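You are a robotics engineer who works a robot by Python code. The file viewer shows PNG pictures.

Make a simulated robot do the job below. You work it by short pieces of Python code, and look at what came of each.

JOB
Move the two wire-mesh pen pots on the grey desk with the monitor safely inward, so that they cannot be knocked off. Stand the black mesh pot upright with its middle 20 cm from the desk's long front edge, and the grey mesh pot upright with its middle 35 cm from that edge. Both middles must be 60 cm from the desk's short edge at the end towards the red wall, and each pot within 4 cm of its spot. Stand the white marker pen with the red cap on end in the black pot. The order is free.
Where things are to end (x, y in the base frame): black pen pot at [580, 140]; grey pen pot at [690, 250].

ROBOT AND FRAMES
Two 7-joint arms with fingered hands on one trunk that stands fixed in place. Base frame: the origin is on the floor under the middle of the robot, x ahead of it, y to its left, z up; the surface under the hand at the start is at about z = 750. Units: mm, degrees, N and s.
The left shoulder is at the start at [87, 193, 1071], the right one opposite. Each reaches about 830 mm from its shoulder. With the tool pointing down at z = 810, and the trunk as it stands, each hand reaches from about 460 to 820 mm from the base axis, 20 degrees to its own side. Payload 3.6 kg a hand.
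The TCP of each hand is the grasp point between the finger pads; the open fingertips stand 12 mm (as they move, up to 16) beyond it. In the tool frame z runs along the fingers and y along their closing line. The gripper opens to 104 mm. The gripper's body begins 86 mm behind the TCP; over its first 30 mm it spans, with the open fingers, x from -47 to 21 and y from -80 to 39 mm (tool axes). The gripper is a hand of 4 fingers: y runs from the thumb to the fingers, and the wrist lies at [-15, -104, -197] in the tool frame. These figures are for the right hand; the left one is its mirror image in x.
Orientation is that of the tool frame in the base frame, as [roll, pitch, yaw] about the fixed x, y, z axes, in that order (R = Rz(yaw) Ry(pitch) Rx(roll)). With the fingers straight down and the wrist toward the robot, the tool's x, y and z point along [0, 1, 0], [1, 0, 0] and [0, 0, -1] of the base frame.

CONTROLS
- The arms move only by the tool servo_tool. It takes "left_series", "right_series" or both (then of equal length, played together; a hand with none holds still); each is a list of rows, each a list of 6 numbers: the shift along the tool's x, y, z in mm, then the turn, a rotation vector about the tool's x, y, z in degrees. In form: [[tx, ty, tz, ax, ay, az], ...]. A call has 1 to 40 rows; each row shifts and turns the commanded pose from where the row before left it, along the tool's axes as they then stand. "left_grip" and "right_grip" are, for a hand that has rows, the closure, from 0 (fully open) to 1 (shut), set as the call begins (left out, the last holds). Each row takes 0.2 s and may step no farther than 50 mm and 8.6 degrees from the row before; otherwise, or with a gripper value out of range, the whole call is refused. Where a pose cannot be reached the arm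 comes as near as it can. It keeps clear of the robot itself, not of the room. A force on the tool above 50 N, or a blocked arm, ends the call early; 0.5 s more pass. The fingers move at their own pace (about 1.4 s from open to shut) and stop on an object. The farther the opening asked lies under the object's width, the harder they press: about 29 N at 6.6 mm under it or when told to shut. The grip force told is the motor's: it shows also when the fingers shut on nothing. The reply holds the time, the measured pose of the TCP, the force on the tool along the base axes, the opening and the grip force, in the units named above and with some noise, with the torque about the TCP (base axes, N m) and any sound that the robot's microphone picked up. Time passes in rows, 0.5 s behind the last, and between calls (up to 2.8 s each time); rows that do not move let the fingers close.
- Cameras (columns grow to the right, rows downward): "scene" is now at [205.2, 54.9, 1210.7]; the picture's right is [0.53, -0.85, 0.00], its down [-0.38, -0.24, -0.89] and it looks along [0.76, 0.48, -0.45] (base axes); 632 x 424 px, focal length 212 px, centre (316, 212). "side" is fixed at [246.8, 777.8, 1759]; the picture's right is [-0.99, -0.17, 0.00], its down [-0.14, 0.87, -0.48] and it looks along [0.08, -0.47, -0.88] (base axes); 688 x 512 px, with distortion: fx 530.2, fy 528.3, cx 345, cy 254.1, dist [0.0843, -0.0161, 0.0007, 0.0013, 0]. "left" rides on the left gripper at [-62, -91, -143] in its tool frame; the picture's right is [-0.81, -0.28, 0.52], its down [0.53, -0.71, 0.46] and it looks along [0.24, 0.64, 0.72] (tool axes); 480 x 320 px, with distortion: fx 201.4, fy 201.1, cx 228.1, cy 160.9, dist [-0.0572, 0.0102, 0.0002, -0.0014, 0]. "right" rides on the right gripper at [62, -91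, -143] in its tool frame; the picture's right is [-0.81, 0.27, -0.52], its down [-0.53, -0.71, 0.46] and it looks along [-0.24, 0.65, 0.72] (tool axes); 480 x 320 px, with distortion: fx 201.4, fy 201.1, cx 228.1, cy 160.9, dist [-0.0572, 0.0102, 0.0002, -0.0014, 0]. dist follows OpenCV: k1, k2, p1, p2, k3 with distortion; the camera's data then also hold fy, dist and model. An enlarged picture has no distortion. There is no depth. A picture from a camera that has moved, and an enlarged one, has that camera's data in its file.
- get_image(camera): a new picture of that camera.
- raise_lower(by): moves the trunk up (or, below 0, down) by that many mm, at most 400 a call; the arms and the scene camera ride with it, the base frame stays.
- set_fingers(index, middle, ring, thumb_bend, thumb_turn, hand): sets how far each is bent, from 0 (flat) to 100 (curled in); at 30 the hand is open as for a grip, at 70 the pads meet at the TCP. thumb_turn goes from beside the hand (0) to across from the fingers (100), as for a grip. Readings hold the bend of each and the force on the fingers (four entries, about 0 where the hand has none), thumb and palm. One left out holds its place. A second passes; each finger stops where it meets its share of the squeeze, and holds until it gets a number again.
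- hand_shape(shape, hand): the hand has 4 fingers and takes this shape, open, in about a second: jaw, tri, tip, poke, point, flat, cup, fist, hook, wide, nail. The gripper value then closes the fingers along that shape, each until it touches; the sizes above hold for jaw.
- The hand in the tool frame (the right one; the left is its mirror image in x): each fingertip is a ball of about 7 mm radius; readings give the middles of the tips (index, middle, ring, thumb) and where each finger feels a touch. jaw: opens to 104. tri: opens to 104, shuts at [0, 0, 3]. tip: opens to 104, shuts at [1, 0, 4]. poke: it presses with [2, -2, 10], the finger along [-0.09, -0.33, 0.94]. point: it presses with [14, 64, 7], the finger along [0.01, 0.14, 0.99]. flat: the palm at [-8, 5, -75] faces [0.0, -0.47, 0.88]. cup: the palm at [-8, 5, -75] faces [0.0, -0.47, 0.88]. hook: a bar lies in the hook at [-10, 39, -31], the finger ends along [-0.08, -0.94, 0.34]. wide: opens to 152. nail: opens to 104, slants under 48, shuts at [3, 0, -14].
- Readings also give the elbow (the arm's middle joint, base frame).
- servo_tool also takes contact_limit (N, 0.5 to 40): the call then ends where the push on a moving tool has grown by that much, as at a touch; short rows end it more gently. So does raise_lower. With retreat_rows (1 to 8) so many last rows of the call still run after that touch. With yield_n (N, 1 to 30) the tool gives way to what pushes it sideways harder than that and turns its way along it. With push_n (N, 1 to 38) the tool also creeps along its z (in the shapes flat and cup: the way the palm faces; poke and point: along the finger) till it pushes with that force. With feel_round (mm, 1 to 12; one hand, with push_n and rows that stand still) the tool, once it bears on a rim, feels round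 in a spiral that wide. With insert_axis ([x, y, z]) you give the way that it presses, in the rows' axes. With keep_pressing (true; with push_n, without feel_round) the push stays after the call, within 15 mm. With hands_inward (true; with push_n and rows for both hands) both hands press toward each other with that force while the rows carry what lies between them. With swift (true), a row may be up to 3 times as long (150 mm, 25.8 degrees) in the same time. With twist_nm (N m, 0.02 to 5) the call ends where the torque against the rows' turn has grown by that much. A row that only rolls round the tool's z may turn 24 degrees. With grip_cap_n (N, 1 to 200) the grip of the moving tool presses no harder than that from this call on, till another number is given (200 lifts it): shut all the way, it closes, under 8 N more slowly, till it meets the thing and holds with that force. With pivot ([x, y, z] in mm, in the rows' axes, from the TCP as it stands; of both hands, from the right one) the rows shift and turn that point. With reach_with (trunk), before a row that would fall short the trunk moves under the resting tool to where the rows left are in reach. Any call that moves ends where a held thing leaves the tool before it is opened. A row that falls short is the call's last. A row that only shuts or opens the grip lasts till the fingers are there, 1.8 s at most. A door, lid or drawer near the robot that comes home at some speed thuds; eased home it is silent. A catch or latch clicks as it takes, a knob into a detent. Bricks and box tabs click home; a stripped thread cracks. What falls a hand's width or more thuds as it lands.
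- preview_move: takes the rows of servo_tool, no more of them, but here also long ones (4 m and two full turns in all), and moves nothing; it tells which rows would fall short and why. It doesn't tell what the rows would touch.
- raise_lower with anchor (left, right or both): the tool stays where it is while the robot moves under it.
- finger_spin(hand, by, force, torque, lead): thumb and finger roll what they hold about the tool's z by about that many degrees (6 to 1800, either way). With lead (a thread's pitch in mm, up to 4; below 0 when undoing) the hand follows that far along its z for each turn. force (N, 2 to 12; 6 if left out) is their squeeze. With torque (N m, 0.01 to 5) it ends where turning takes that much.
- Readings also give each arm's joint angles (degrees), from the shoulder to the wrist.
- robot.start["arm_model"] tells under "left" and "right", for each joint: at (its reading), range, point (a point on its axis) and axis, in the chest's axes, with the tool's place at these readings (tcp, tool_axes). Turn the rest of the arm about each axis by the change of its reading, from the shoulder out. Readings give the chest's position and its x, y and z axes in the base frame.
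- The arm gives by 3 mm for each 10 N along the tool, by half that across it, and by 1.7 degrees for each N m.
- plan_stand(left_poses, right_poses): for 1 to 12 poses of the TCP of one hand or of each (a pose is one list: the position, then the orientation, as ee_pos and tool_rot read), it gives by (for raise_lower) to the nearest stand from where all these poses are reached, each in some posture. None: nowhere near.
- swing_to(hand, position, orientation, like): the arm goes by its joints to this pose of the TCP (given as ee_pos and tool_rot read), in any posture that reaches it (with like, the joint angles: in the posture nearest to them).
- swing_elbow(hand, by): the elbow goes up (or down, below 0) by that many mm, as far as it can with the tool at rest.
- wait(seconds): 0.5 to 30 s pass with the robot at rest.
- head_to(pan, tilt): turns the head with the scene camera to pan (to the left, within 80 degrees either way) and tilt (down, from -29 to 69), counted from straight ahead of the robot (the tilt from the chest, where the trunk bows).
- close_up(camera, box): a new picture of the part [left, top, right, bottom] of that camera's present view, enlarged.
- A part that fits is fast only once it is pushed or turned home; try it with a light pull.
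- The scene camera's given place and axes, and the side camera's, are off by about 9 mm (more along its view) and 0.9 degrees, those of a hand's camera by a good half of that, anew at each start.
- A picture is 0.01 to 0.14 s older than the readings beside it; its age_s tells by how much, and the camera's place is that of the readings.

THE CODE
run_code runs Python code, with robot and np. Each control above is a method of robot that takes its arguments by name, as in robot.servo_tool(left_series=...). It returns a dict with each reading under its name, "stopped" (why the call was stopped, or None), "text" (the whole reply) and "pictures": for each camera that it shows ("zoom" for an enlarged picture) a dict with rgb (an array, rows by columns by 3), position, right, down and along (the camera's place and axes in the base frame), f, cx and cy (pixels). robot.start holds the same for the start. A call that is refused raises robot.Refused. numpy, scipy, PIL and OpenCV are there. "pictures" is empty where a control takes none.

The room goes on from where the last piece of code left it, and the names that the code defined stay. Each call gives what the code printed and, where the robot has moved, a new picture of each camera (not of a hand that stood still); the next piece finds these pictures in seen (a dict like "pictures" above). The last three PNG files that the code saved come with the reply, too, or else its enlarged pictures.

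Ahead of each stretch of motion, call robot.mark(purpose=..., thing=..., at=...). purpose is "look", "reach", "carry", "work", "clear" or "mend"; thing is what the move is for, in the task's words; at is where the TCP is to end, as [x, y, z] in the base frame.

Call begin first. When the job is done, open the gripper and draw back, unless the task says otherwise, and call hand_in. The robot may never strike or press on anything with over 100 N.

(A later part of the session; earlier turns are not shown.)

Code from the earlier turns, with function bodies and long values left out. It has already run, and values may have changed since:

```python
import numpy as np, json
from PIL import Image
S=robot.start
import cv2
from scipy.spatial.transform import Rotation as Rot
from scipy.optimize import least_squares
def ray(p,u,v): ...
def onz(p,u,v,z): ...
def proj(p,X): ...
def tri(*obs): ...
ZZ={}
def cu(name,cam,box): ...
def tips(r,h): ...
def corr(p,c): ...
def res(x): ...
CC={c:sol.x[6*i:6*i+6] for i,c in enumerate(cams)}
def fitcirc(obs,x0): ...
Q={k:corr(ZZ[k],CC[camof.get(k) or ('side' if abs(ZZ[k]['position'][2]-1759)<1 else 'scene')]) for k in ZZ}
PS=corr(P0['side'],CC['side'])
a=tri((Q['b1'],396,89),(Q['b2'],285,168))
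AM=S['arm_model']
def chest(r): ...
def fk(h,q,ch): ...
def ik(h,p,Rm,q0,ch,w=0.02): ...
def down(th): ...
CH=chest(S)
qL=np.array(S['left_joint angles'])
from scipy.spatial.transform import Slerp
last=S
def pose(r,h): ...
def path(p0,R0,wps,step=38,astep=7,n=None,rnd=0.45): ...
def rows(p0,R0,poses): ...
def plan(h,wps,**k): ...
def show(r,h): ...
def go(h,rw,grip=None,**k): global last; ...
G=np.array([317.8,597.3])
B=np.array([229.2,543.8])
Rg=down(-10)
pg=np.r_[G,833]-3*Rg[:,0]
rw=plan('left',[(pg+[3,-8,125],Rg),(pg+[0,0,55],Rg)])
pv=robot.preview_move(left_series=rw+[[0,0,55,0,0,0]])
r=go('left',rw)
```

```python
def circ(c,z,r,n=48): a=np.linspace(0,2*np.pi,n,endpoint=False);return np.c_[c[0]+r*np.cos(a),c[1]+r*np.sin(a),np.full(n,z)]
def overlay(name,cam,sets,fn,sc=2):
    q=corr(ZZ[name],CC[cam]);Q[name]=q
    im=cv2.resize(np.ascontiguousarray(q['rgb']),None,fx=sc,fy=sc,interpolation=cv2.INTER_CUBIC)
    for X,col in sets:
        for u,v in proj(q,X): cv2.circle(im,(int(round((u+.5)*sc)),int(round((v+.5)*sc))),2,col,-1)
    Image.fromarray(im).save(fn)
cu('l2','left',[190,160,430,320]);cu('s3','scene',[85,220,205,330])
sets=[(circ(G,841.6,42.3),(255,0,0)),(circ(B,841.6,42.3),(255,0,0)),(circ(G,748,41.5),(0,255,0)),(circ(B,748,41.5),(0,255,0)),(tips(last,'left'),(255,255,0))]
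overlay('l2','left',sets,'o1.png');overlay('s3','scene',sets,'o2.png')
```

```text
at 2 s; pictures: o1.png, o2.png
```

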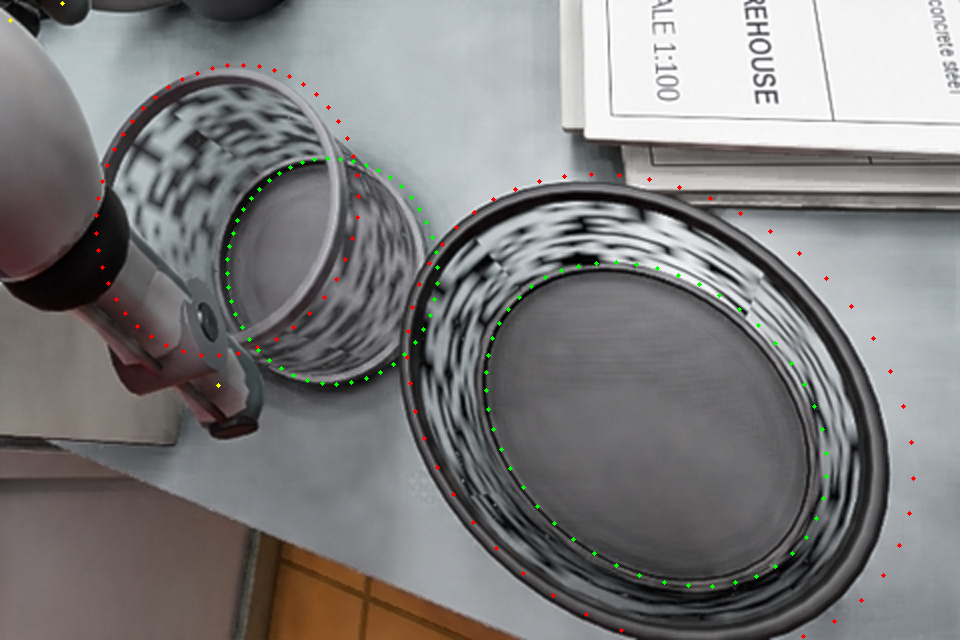

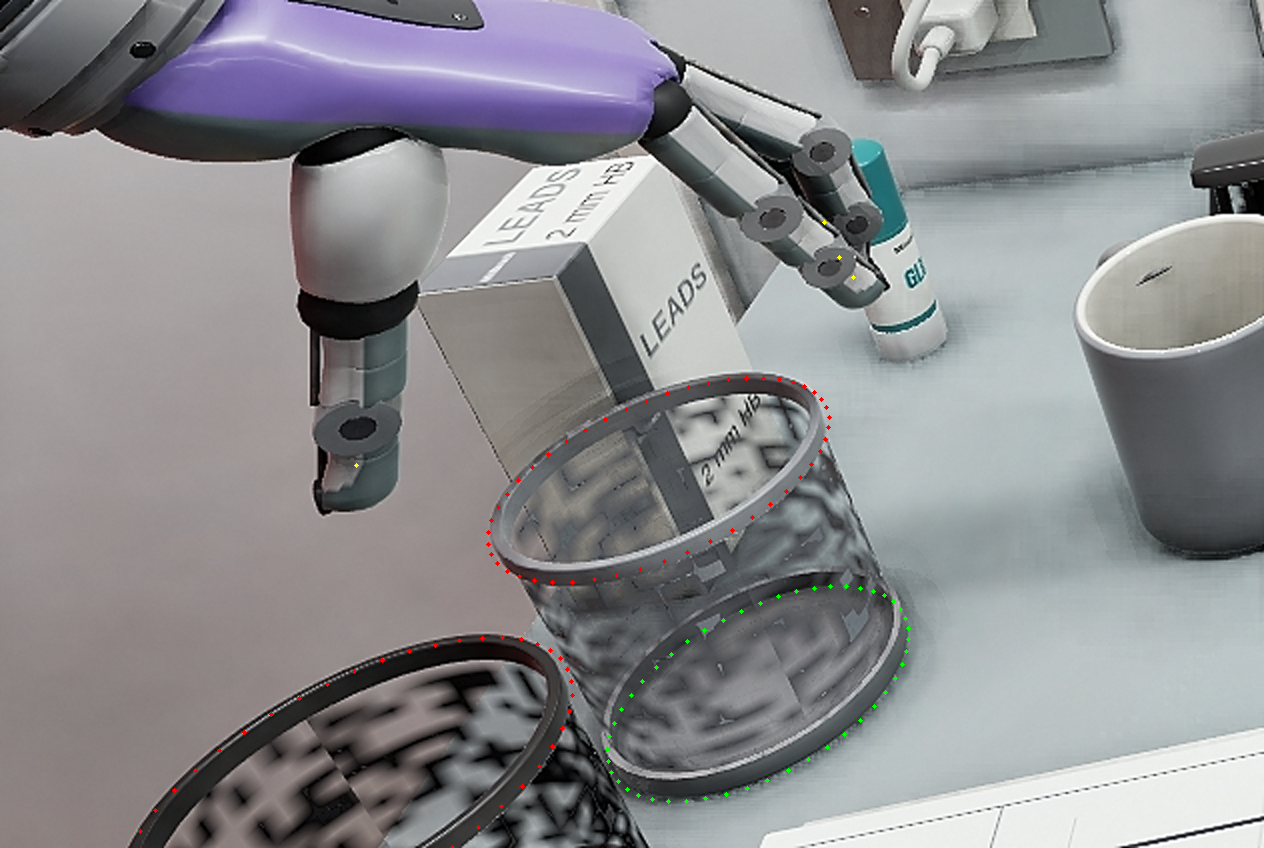

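```python
h2=lambda L:[(u/2-.5,v/2-.5) for u,v in L]
def fitz(q,uvs,z):
    X=np.array([onz(q,*uv,z)[:2] for uv in uvs]);s=least_squares(lambda x:np.linalg.norm(X-x[:2],axis=1)-x[2],np.r_[X.mean(0),41]);return s.x,np.abs(s.fun).max()
fb=fitz(Q['l2'],h2([(401,360),(580,182),(888,460),(800,288),(480,542),(450,236),(830,612)]),841)
fg=fitz(Q['l2'],h2([(230,69),(346,185),(300,312),(104,165),(310,105),(150,100)]),841)
print(fb,fg)
G=(G+2*fg[0][:2])/3;B=(B+2*fb[0][:2])/3;print(G,B)
assert np.linalg.norm(G-[317.8,597.3])<4
pg=np.r_[G,833]-3*Rg[:,0]
robot.mark(purpose='reach',thing='grey mesh pen pot',at=[float(x) for x in pg])
r=go('left',plan('left',[(pg+[0,0,30],Rg),(pg,Rg)],step=16));show(r,'left')
if r['stopped'] is None and np.linalg.norm(r['left_ft_force'])<4:
    r=go('left',[[0]*6],grip=1.0,grip_cap_n=10);show(r,'left')
cu('s4','scene',[85,220,205,330])
```

```text
(array([229.6, 546.7,  41.4]), np.float64(0.8189515777318022)) (array([319. , 599.9,  41.7]), np.float64(0.46042930639863755))
[318.6 599.1] [229.5 545.8]
ee_pos [318.1, 595.5, 831.2]
tool_rot [-179.8, -0.2, 80.1]
ft_force [0.1, 0.3, 0.3]
moment [-0.02, -0.02, -0.01]
width 103.9
grasp_force 0.1
finger forces [0.0, 0.1, 0.0, 0.0, 0.0, 0.0]
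fingertips [[-6.3, 58.2, 3.0], [11.4, 58.7, 4.6], [27.7, 60.4, -0.3], [-0.3, -59.1, 2.2]]
joint angles [10.9, 50.5, 64.5, 92.8, 76.1, -92.9, -40.3]
elbow [29.9, 452.6, 902.1]
stopped None chest [70.0, 0.6, 1083.2] t 4.1
ee_pos [317.9, 595.3, 831.6]
tool_rot [-179.8, -0.2, 80.1]
ft_force [-0.2, -0.9, 1.2]
moment [-0.02, 0.04, -0.01]
width 74.4
grasp_force 10.0
finger forces [5.0, 3.3, 0.8, 0.1, 9.1, 0.0]
fingertips [[-6.0, 43.3, 4.1], [10.6, 43.5, 4.1], [26.7, 40.0, 0.1], [0.3, -43.6, 3.3]]
joint angles [10.9, 50.5, 64.5, 92.9, 76.1, -92.9, -40.3]
elbow [29.9, 452.6, 902.1]
stopped None chest [70.0, 0.6, 1083.2] t 5.9
at 6 s; pictures: scene, left, side, 028_zoom.png
```

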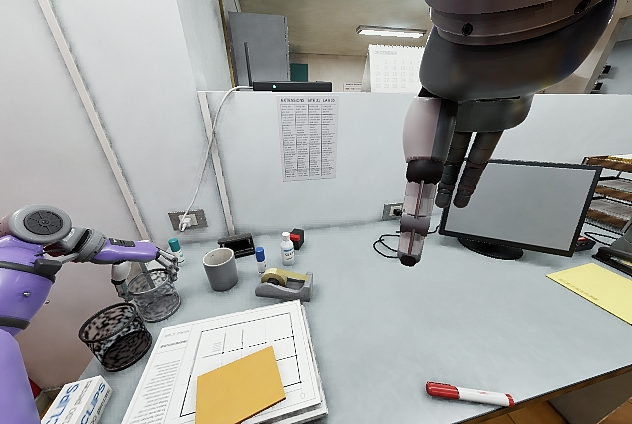

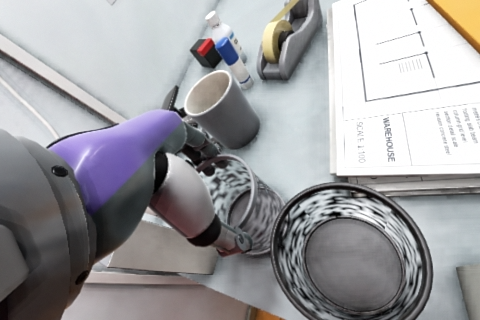

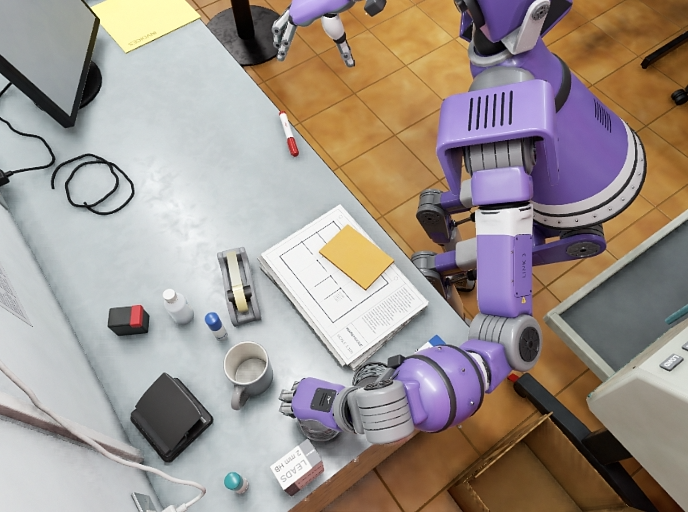

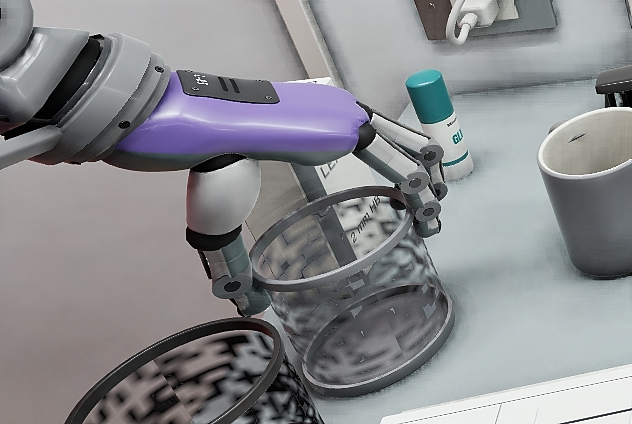

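```python
p0,R0=pose(last,'left');zg=p0[2]
Rd=down(0);pd=np.r_[687,247,zg]-4*Rd[:,0]
p_,R_=p0,R0
poses=path(p0,R0,[(p0+[0,-2,60],R0),(p0+[2,-6,128],R0),(np.r_[430,440,zg+128],down(-7)),(np.r_[610,285,zg+112],down(-2)),(pd+[0,0,75],Rd),(pd+[0,0,10],Rd)],step=36)
for p,_ in poses:print(p)
rw=rows(p0,R0,poses)
pv=robot.preview_move(left_series=rw);print(len(rw),pv['text'])
if 'every row is in reach' in pv['text']:
    robot.mark(purpose='carry',thing='grey mesh pen pot',at=[float(x) for x in pd])
    r=go('left',rw);show(r,'left')
    cu('s5','scene',[280,170,420,300])
```

```text
[317.9 595.  839.5]
[317.9 594.3 860.7]
[318.2 593.  895.1]
[319.  591.1 929.4]
[325.6 581.7 953.9]
[342.8 558.3 959.6]
[363.2 530.6 959.6]
[383.6 502.9 959.6]
[404.8 475.9 959.3]
[427.1 450.  958.5]
[450.6 425.2 957.2]
[475.3 401.5 955.5]
[501.  378.9 953.3]
[527.  356.5 951. ]
[553.  334.1 948.7]
[579.  311.7 946.3]
[605.5 290.9 941.6]
[632.6 273.  932.4]
[660.4 257.5 919.4]
[681.7 245.9 901.1]
[687.  243.  870.7]
[687.  243.  849.5]
[687.  243.  841.6]
23 every row is in reach
left fingertips at the last pose, as now bent (base frame): [[728.0, 236.0, 840.0], [729.0, 253.0, 840.0], [725.0, 269.0, 844.0], [642.0, 242.0, 840.0]]
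ee_pos [678.7, 244.2, 896.2]
tool_rot [-179.4, -0.2, 89.8]
ft_force [-0.2, -0.6, -0.1]
moment [0.01, -0.01, -0.03]
width 41.9
grasp_force 0.0
finger forces [0.1, 0.0, 0.1, 0.0, 0.0, 0.1]
fingertips [[-6.1, 27.6, 3.4], [10.4, 30.8, 4.0], [26.9, 31.0, -0.1], [-0.1, -26.4, 2.6]]
joint angles [-30.0, 139.6, 51.3, 80.9, 87.6, -43.9, 44.2]
elbow [322.5, 376.0, 1166.5]
stopped stopped in row 22 (left hand): the held thing left the tool; the commanded pose is now the measured one chest [69.6, 0.5, 1083.2] t 10.7
at 11 s; pictures: scene, left, side, 032_zoom.png
```

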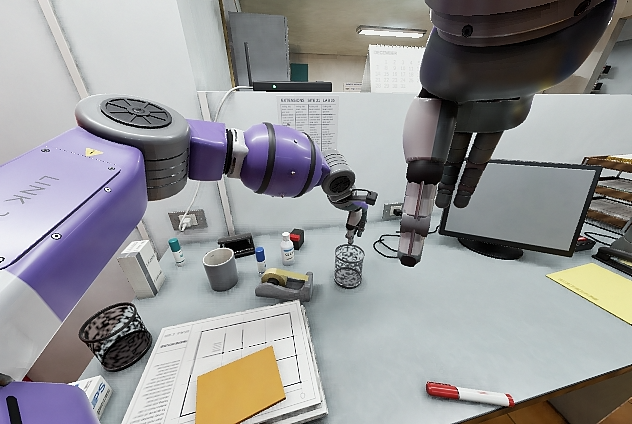

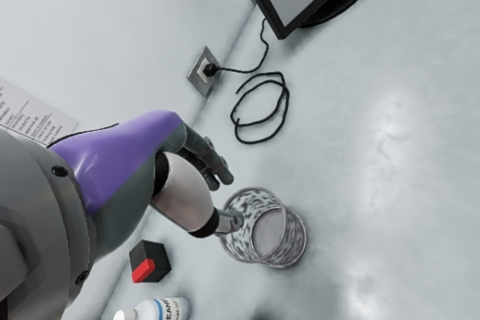

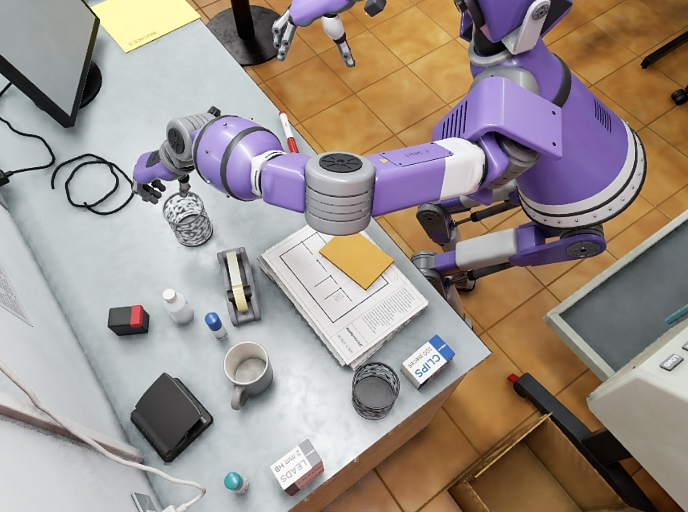

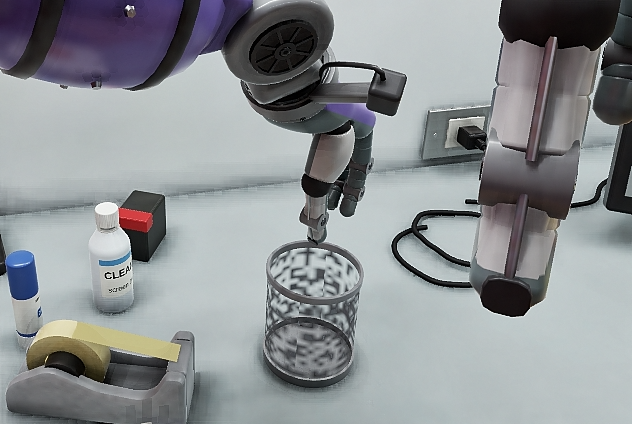

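```python
print(r['text'])
cu('g1','side',[145,175,235,260]);cu('g2','left',[190,160,340,290]);cu('g3','scene',[315,230,385,300])
Gd=np.array([687,247.])
sets=[(circ(Gd,841.6,41.5),(255,0,0)),(circ(Gd,748,41),(0,255,0))]
overlay('g1','side',sets,'o1.png',1);overlay('g2','left',sets,'o2.png',2);overlay('g3','scene',sets,'o3.png',1)
```

```text
time: 10.7
left_ee_pos: [678.7, 244.2, 896.2]
left_tool_rot: [-179.4, -0.2, 89.8]
left_ft_force: [-0.2, -0.6, -0.1]
left_moment: [0.01, -0.01, -0.03]
left_width: 41.9
left_grasp_force: 0.0
left_shape: jaw
left_bend: [55.0, 52.0, 52.0, 54.0, 100.0]
left_finger forces: [0.1, 0.0, 0.1, 0.0, 0.0, 0.1]
left_fingertips: [[-6.1, 27.6, 3.4], [10.4, 30.8, 4.0], [26.9, 31.0, -0.1], [-0.1, -26.4, 2.6]]
left_joint angles: [-30.0, 139.6, 51.3, 80.9, 87.6, -43.9, 44.2]
left_elbow: [322.5, 376.0, 1166.5]
right_ee_pos: [411.4, 79.1, 1118.7]
right_tool_rot: [179.9, 0.0, 89.9]
right_ft_force: [-0.5, 0.1, 0.5]
right_moment: [-0.02, 0.0, -0.02]
right_width: 103.5
right_grasp_force: 0.2
right_shape: jaw
right_bend: [30.0, 30.0, 30.0, 30.0, 97.0]
right_finger forces: [0.0, 0.0, 0.1, 0.0, 0.1, 0.0]
right_fingertips: [[6.3, 58.3, 2.1], [-11.6, 59.0, 4.2], [-27.9, 58.2, -0.6], [-0.1, -58.8, 1.9]]
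right_joint angles: [148.7, 6.2, -65.6, 103.5, -97.7, 114.9, -87.2]
right_elbow: [366.6, -199.9, 1212.6]
left joints allow a turn about the tool's z of: [60.0, -40.0]
trunk travel left (down, up): [-299.0, 237.0]
chest position: [69.6, 0.5, 1083.2]
chest axes: [[0.8274, 0.0, -0.5617], [0.0001, 1.0, 0.0], [0.5617, -0.0001, 0.8274]]
head pan, tilt: [32.2, 26.6]
stopped in row 22 (left hand): the held thing left the tool; the commanded pose is now the measured one
at 12 s; pictures: o1.png, o2.png, o3.png
```

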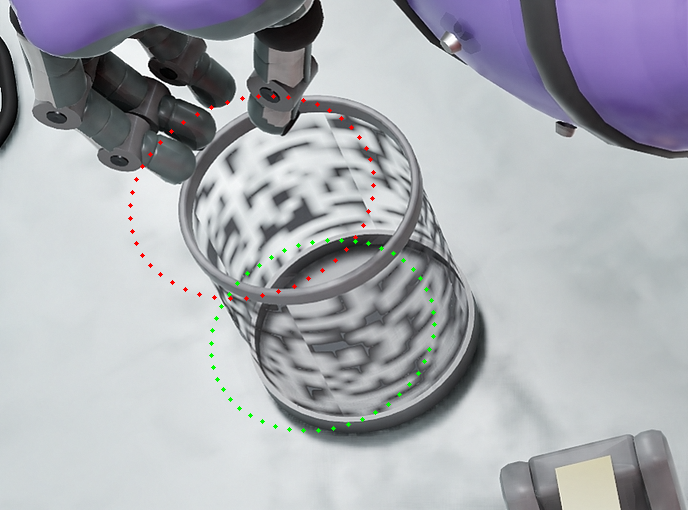

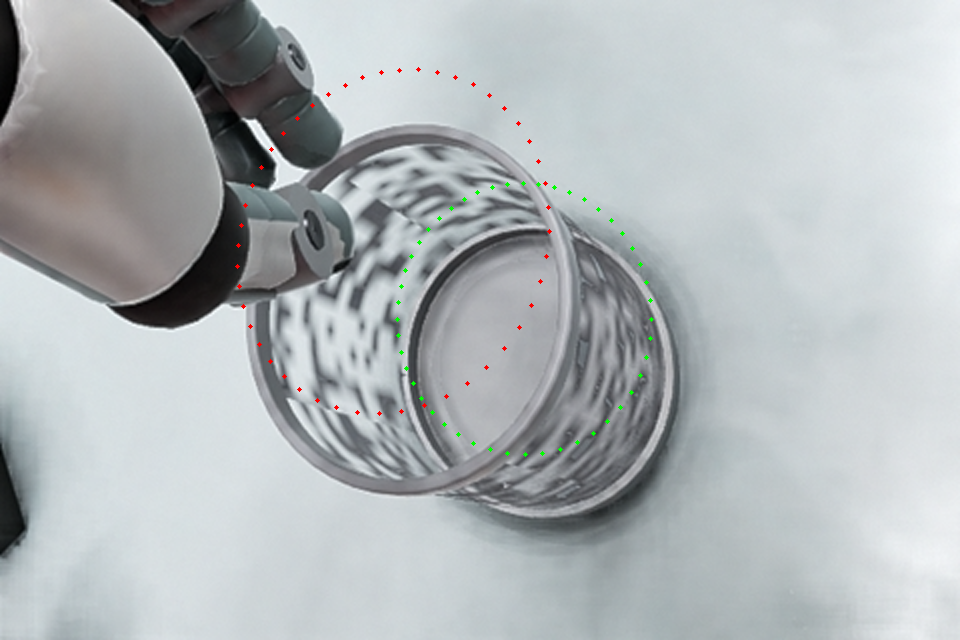

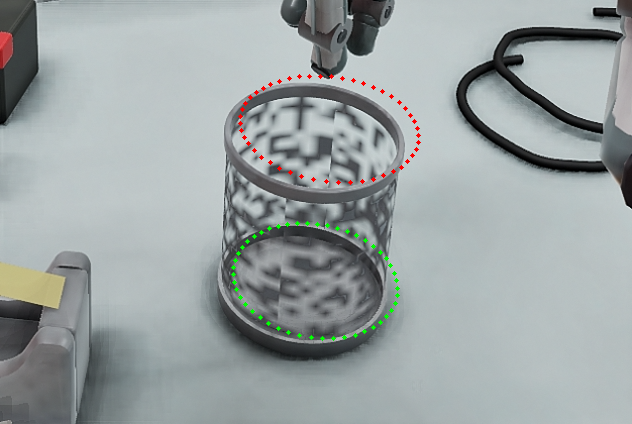

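```python
print(fitz(Q['g1'],[(179,210),(315,96),(424,190),(285,305),(210,140),(385,268)],841))
print(fitz(Q['g2'],h2([(250,340),(420,125),(580,300),(410,495),(530,180),(300,448)]),841))
print(fitz(Q['g3'],[(223,130),(305,84),(404,152),(320,200)],841))
print(fitcirc([(Q['g1'],[(179,210),(315,96),(424,190),(285,305),(210,140),(385,268)]),(Q['g2'],h2([(250,340),(420,125),(580,300),(410,495),(530,180),(300,448)]))],[670,250,841,41]))
cu('k1','side',[335,340,425,430]);overlay('k1','side',[(circ(B,841.6,41.5),(255,0,0)),(circ(B,748,41),(0,255,0))],'o1.png',1)
cu('k2','side',[90,230,350,512])
Image.fromarray(ZZ['k2']['rgb']).save('o2.png')
```

```text
(array([669.7, 245.5,  42.5]), np.float64(0.6861952113187968))
(array([670.3, 248.9,  41.2]), np.float64(0.9563783308303684))
(array([674.5, 249. ,  42.9]), np.float64(1.1888296389070447))
(array([668.8, 247.6, 843.8,  41.4]), np.float64(1.9775997793257787))
at 12 s; pictures: o1.png, o2.png
```

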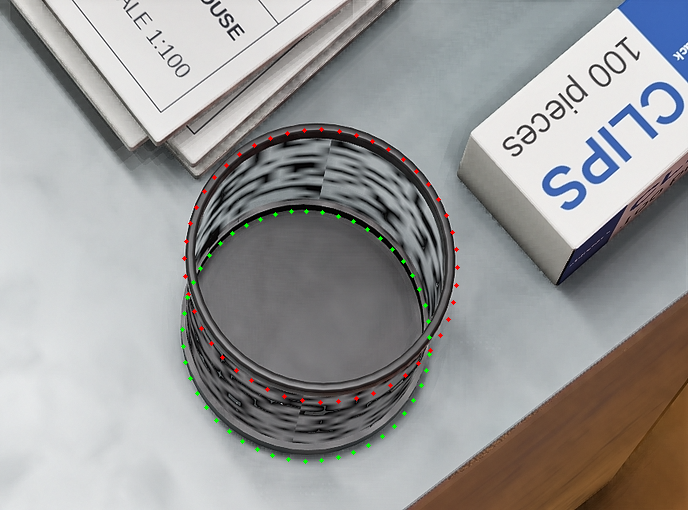

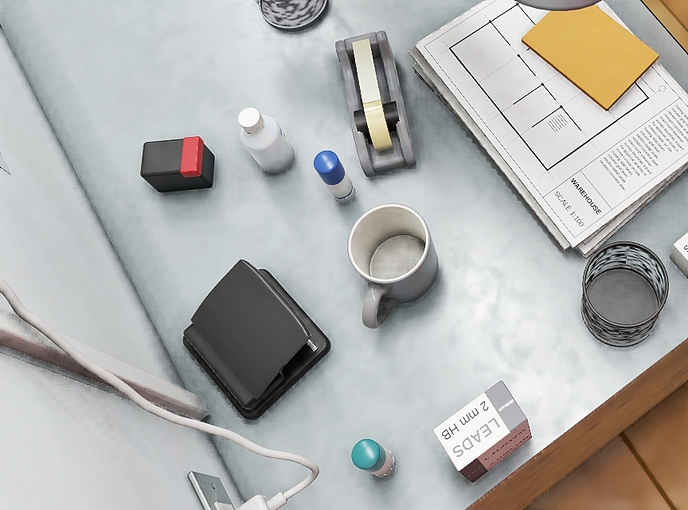

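```python
for uv in [(545,318),(586,402),(610,375),(688,212),(688,330)]:
    print(uv,[onz(PS,*uv,z) for z in (500,700,900)])
B=np.array([229.5,546.3])
Rb=down(-5);pb=np.r_[B,829]-4.5*Rb[:,0]
rw=plan('left',[(np.r_[640,275,935],down(0)),(np.r_[330,480,935],down(-4)),(pb+[0,0,85],Rb),(pb+[0,0,32],Rb)],step=42)
pv=robot.preview_move(left_series=rw+[[0,0,32,0,0,0]]);print(len(rw),pv['text'])
```

```text
(545, 318) [array([-171.6,  216.7,  500. ]), array([-105.5,  306.3,  700. ]), array([-39.3, 395.9, 900. ])]
(586, 402) [array([-258.2,  410.9,  500. ]), array([-178.4,  469.8,  700. ]), array([-98.5, 528.7, 900. ])]
(610, 375) [array([-316.4,  336.8,  500. ]), array([-227.3,  407.5,  700. ]), array([-138.3,  478.1,  900. ])]
(688, 212) [array([-550.9, -163.4,  500. ]), array([-424.8,  -13.7,  700. ]), array([-298.7,  136. ,  900. ])]
(688, 330) [array([-505.7,  190. ,  500. ]), array([-386.8,  283.8,  700. ]), array([-267.8,  377.7,  900. ])]
17 every row is in reach
left fingertips at the last pose, as now bent (base frame): [[237.0, 536.0, 823.0], [240.0, 553.0, 823.0], [242.0, 569.0, 827.0], [218.0, 544.0, 824.0]]
at 12 s; pictures: scene, left, side
```

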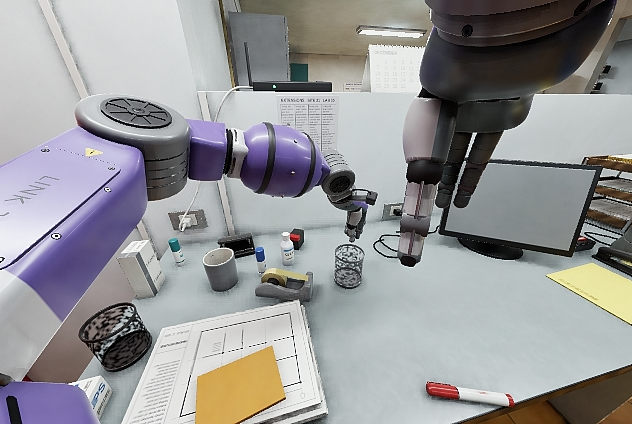

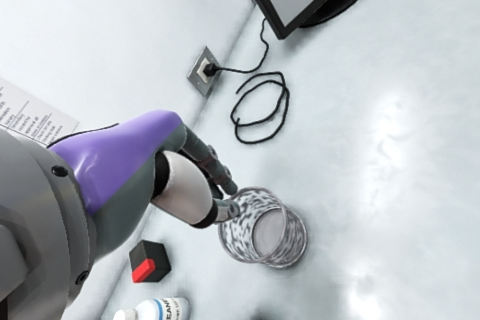

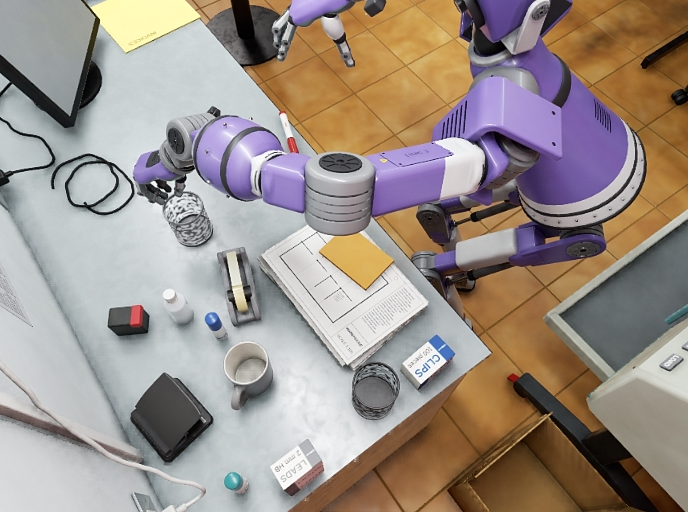

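```python
robot.mark(purpose='reach',thing='black mesh pen pot',at=[float(x) for x in pb])
r=go('left',rw,grip=0.0);show(r,'left')
cu('l3','left',[170,120,330,280]);cu('s6','scene',[55,250,185,380])
sets=[(circ(B,841.6,41.5),(255,0,0)),(circ(B,748,41),(0,255,0)),(tips(last,'left'),(255,255,0))]
overlay('l3','left',sets,'o1.png');overlay('s6','scene',sets,'o2.png')
```

```text
ee_pos [228.9, 543.6, 859.0]
tool_rot [179.8, -0.2, 85.2]
ft_force [-0.3, -0.2, 0.2]
moment [0.0, -0.04, 0.03]
width 103.1
grasp_force 0.0
finger forces [0.1, 0.1, 0.0, 0.2, 0.0, 0.1]
fingertips [[-5.9, 53.7, 4.0], [11.4, 58.5, 3.8], [28.1, 59.4, 0.3], [0.0, -59.7, 0.9]]
joint angles [-7.5, 38.6, 82.8, 114.0, 84.5, -94.6, -31.0]
elbow [-62.3, 409.0, 897.8]
stopped None chest [70.5, 0.7, 1080.2] t 15.9
at 16 s; pictures: scene, left, side, o1.png, o2.png
```

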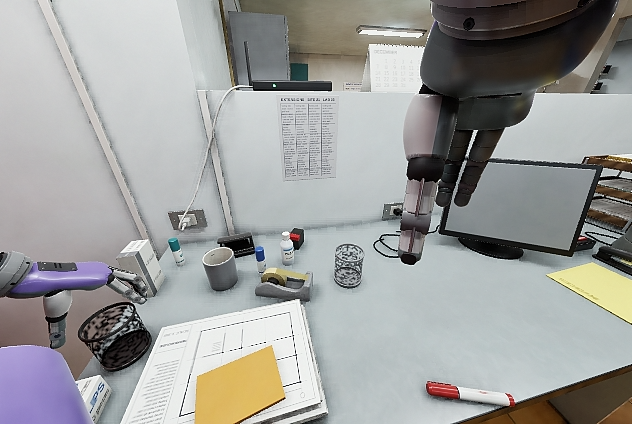

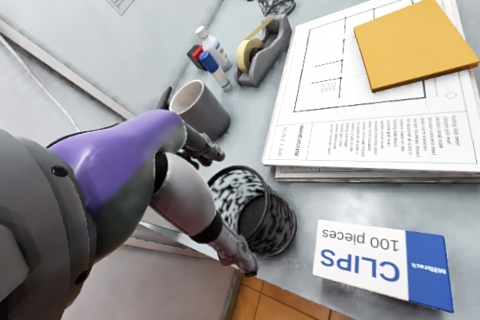

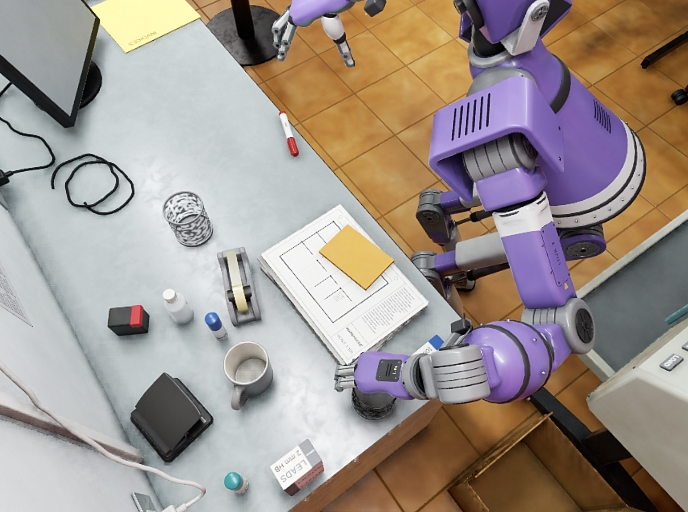

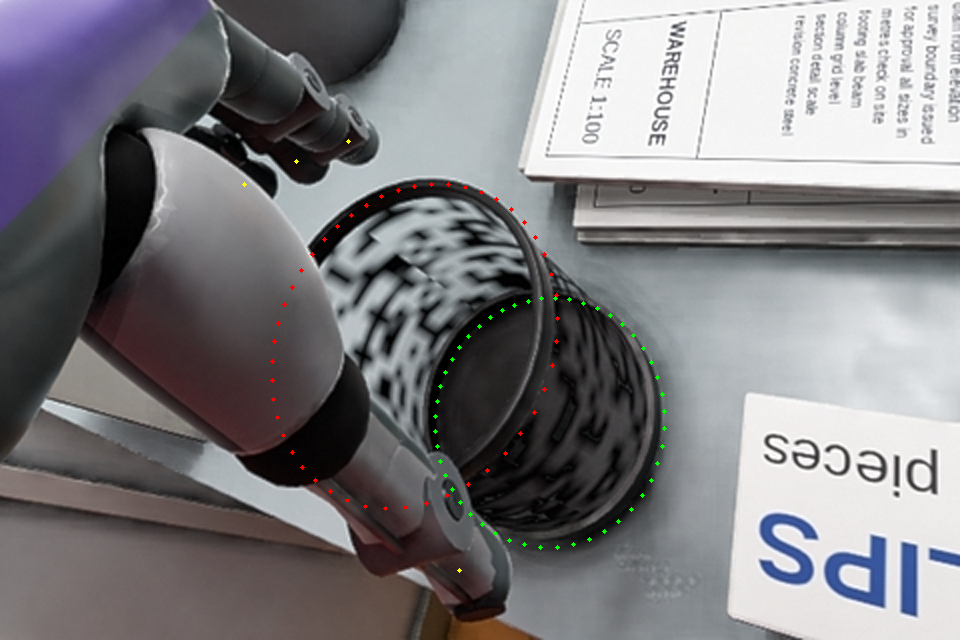

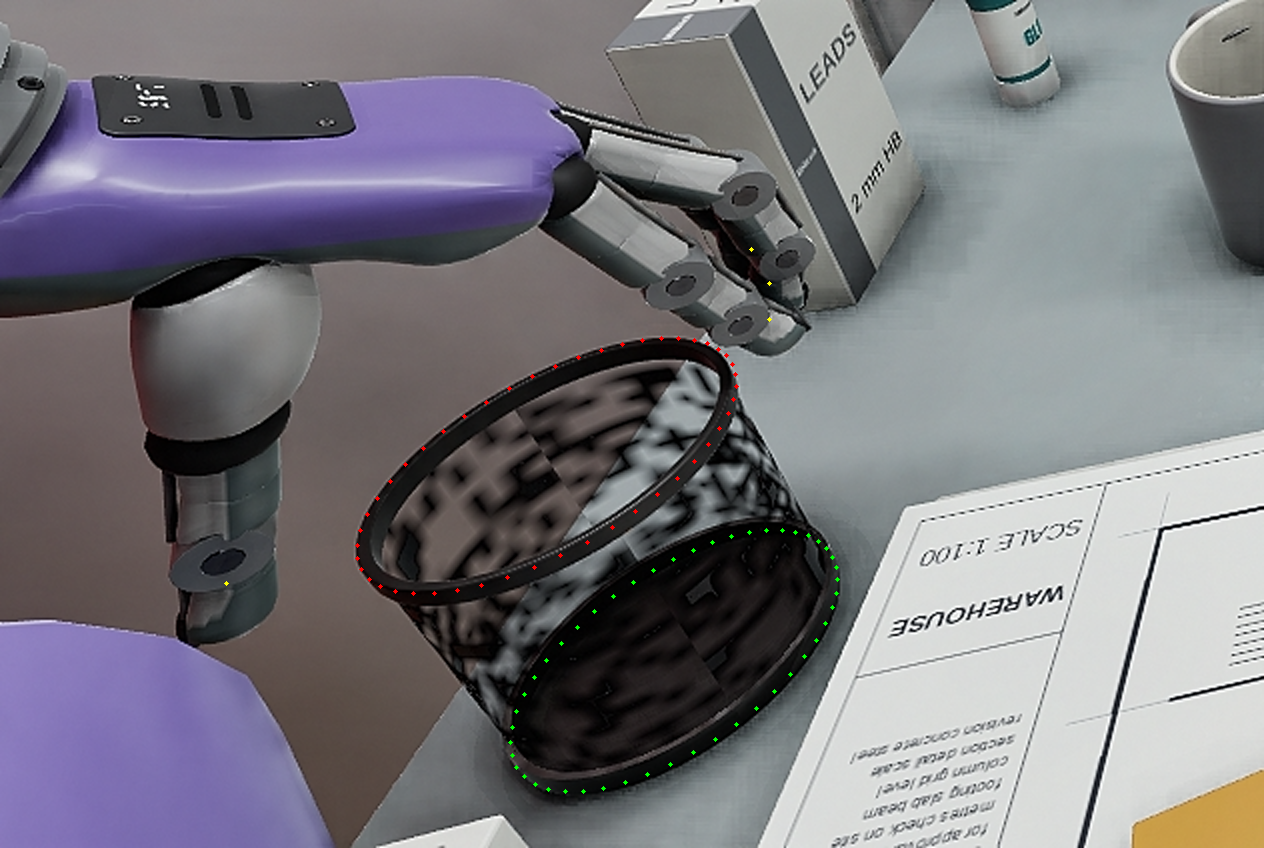

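```python
pb=np.r_[B+[1.2,0.3],829.5]-4.5*Rb[:,0]
r=go('left',plan('left',[(pb,Rb)],step=12));show(r,'left')
if r['stopped'] is None and np.linalg.norm(r['left_ft_force'])<4:
    r=go('left',[[0]*6],grip=1.0,grip_cap_n=200);show(r,'left')
    zb=r['left_ee_pos'][2]
    cu('t0','left',[170,120,330,280])
    robot.mark(purpose='carry',thing='black mesh pen pot',at=[579.,138.,float(zb)])
    r=go('left',[[0,0,-6,0,0,0],[0,0,-9,0,0,0]]);show(r,'left')
    cu('t1','left',[170,120,330,280])
```

```text
ee_pos [228.9, 541.4, 829.1]
tool_rot [-179.7, 0.2, 84.6]
ft_force [0.2, -0.5, -0.3]
moment [-0.01, -0.01, -0.01]
width 103.1
grasp_force 0.0
finger forces [0.0, 0.0, 0.0, 0.1, 0.0, 0.0]
fingertips [[-5.9, 53.7, 4.0], [11.4, 58.5, 3.8], [28.1, 59.4, 0.3], [0.0, -59.7, 0.9]]
joint angles [-7.0, 36.3, 78.8, 113.4, 82.4, -91.9, -33.6]
elbow [-62.5, 399.4, 891.3]
stopped None chest [70.5, 0.7, 1080.2] t 17.2
ee_pos [228.8, 541.5, 829.2]
tool_rot [-179.7, 0.2, 84.6]
ft_force [-0.5, -0.2, -1.1]
moment [0.02, -0.01, 0.01]
width 93.8
grasp_force 0.0
finger forces [0.1, 0.0, 0.1, 0.0, 0.1, 0.0]
fingertips [[-5.7, 56.8, 3.0], [10.8, 49.5, 3.5], [27.4, 47.5, -0.3], [-0.8, -56.6, 2.7]]
joint angles [-7.0, 36.3, 78.8, 113.4, 82.4, -91.9, -33.6]
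elbow [-62.5, 399.4, 891.3]
stopped None chest [70.5, 0.7, 1080.2] t 18.1
ee_pos [230.6, 539.4, 844.3]
tool_rot [-179.7, 0.2, 84.6]
ft_force [-0.6, 0.1, -0.5]
moment [0.02, -0.03, 0.01]
width 85.4
grasp_force 29.0
finger forces [18.3, 9.4, 0.0, 0.0, 28.8, 0.1]
fingertips [[-5.1, 45.0, 6.2], [11.2, 39.6, 3.8], [26.9, 43.5, 0.8], [1.1, -46.9, 3.6]]
joint angles [-7.4, 37.7, 80.6, 113.8, 83.6, -93.4, -32.0]
elbow [-62.8, 405.6, 894.1]
stopped None chest [70.6, 0.7, 1080.2] t 19.5
at 19 s; pictures: scene, left, side, 047_zoom.png, 049_zoom.png
```

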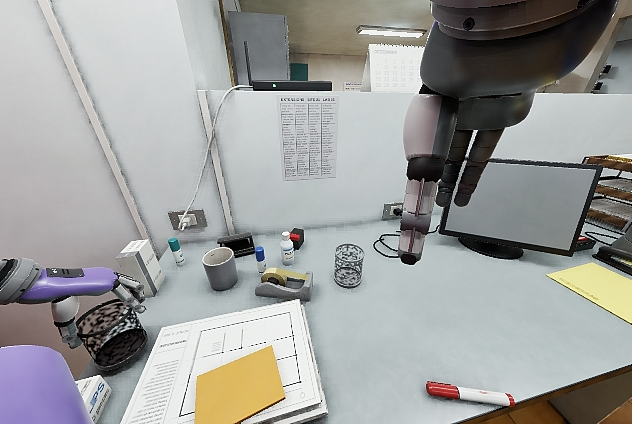

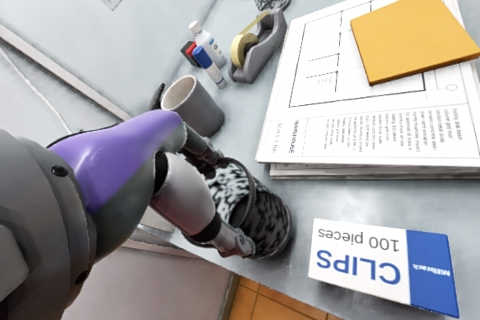

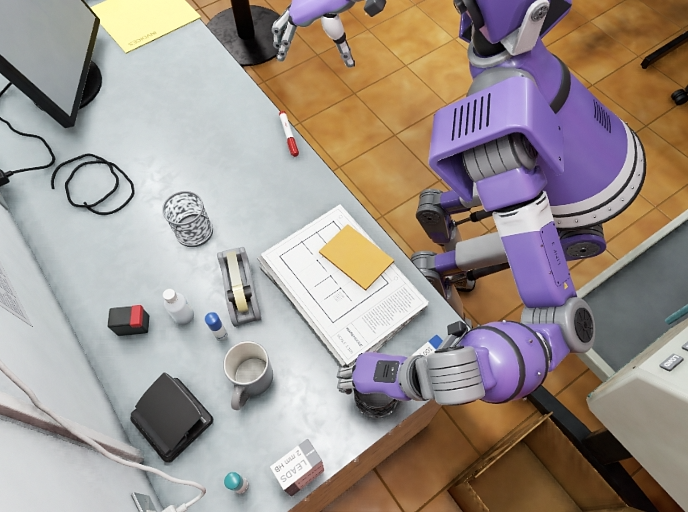

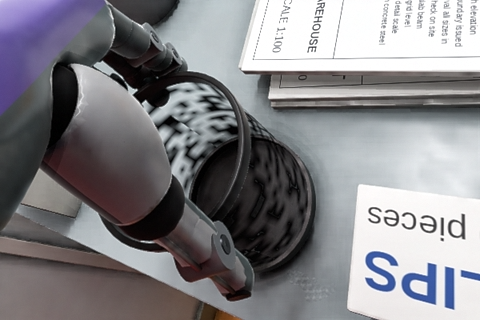

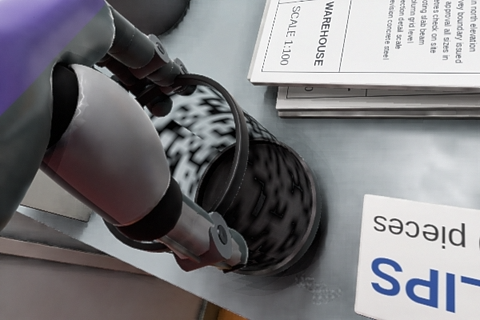

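```python
cu('t2','left',[200,145,310,265]);cu('u2','scene',[55,250,185,380])
last=robot.wait(seconds=1.5);show(last,'left')
cu('t3','left',[200,145,310,265]);cu('u3','scene',[55,250,185,380])
Image.fromarray(np.hstack([ZZ['t2']['rgb'],ZZ['t3']['rgb']])).resize((1600,533)).save('o1.png')
sets=[(circ(B+[1,-1.5],841.6+15,41.5),(255,0,0)),(circ(B+[1,-1.5],748+15,41),(0,255,0))]
overlay('t3','left',sets,'o2.png');overlay('u3','scene',sets,'o3.png')
```

```text
ee_pos [230.4, 539.9, 844.7]
tool_rot [-179.7, 0.2, 84.6]
ft_force [-0.4, 0.4, -1.6]
moment [0.01, 0.02, 0.0]
width 85.1
grasp_force 28.8
finger forces [18.3, 9.4, 0.0, 0.1, 28.7, 0.0]
fingertips [[-6.4, 45.4, 6.9], [11.2, 39.6, 3.8], [26.9, 43.5, 0.8], [1.1, -46.9, 3.6]]
joint angles [-7.4, 37.7, 80.7, 113.7, 83.6, -93.4, -32.0]
elbow [-62.8, 405.6, 894.1]
stopped None chest [70.6, 0.8, 1080.2] t 21.0
at 21 s; pictures: scene, side, o1.png, o2.png, o3.png
```

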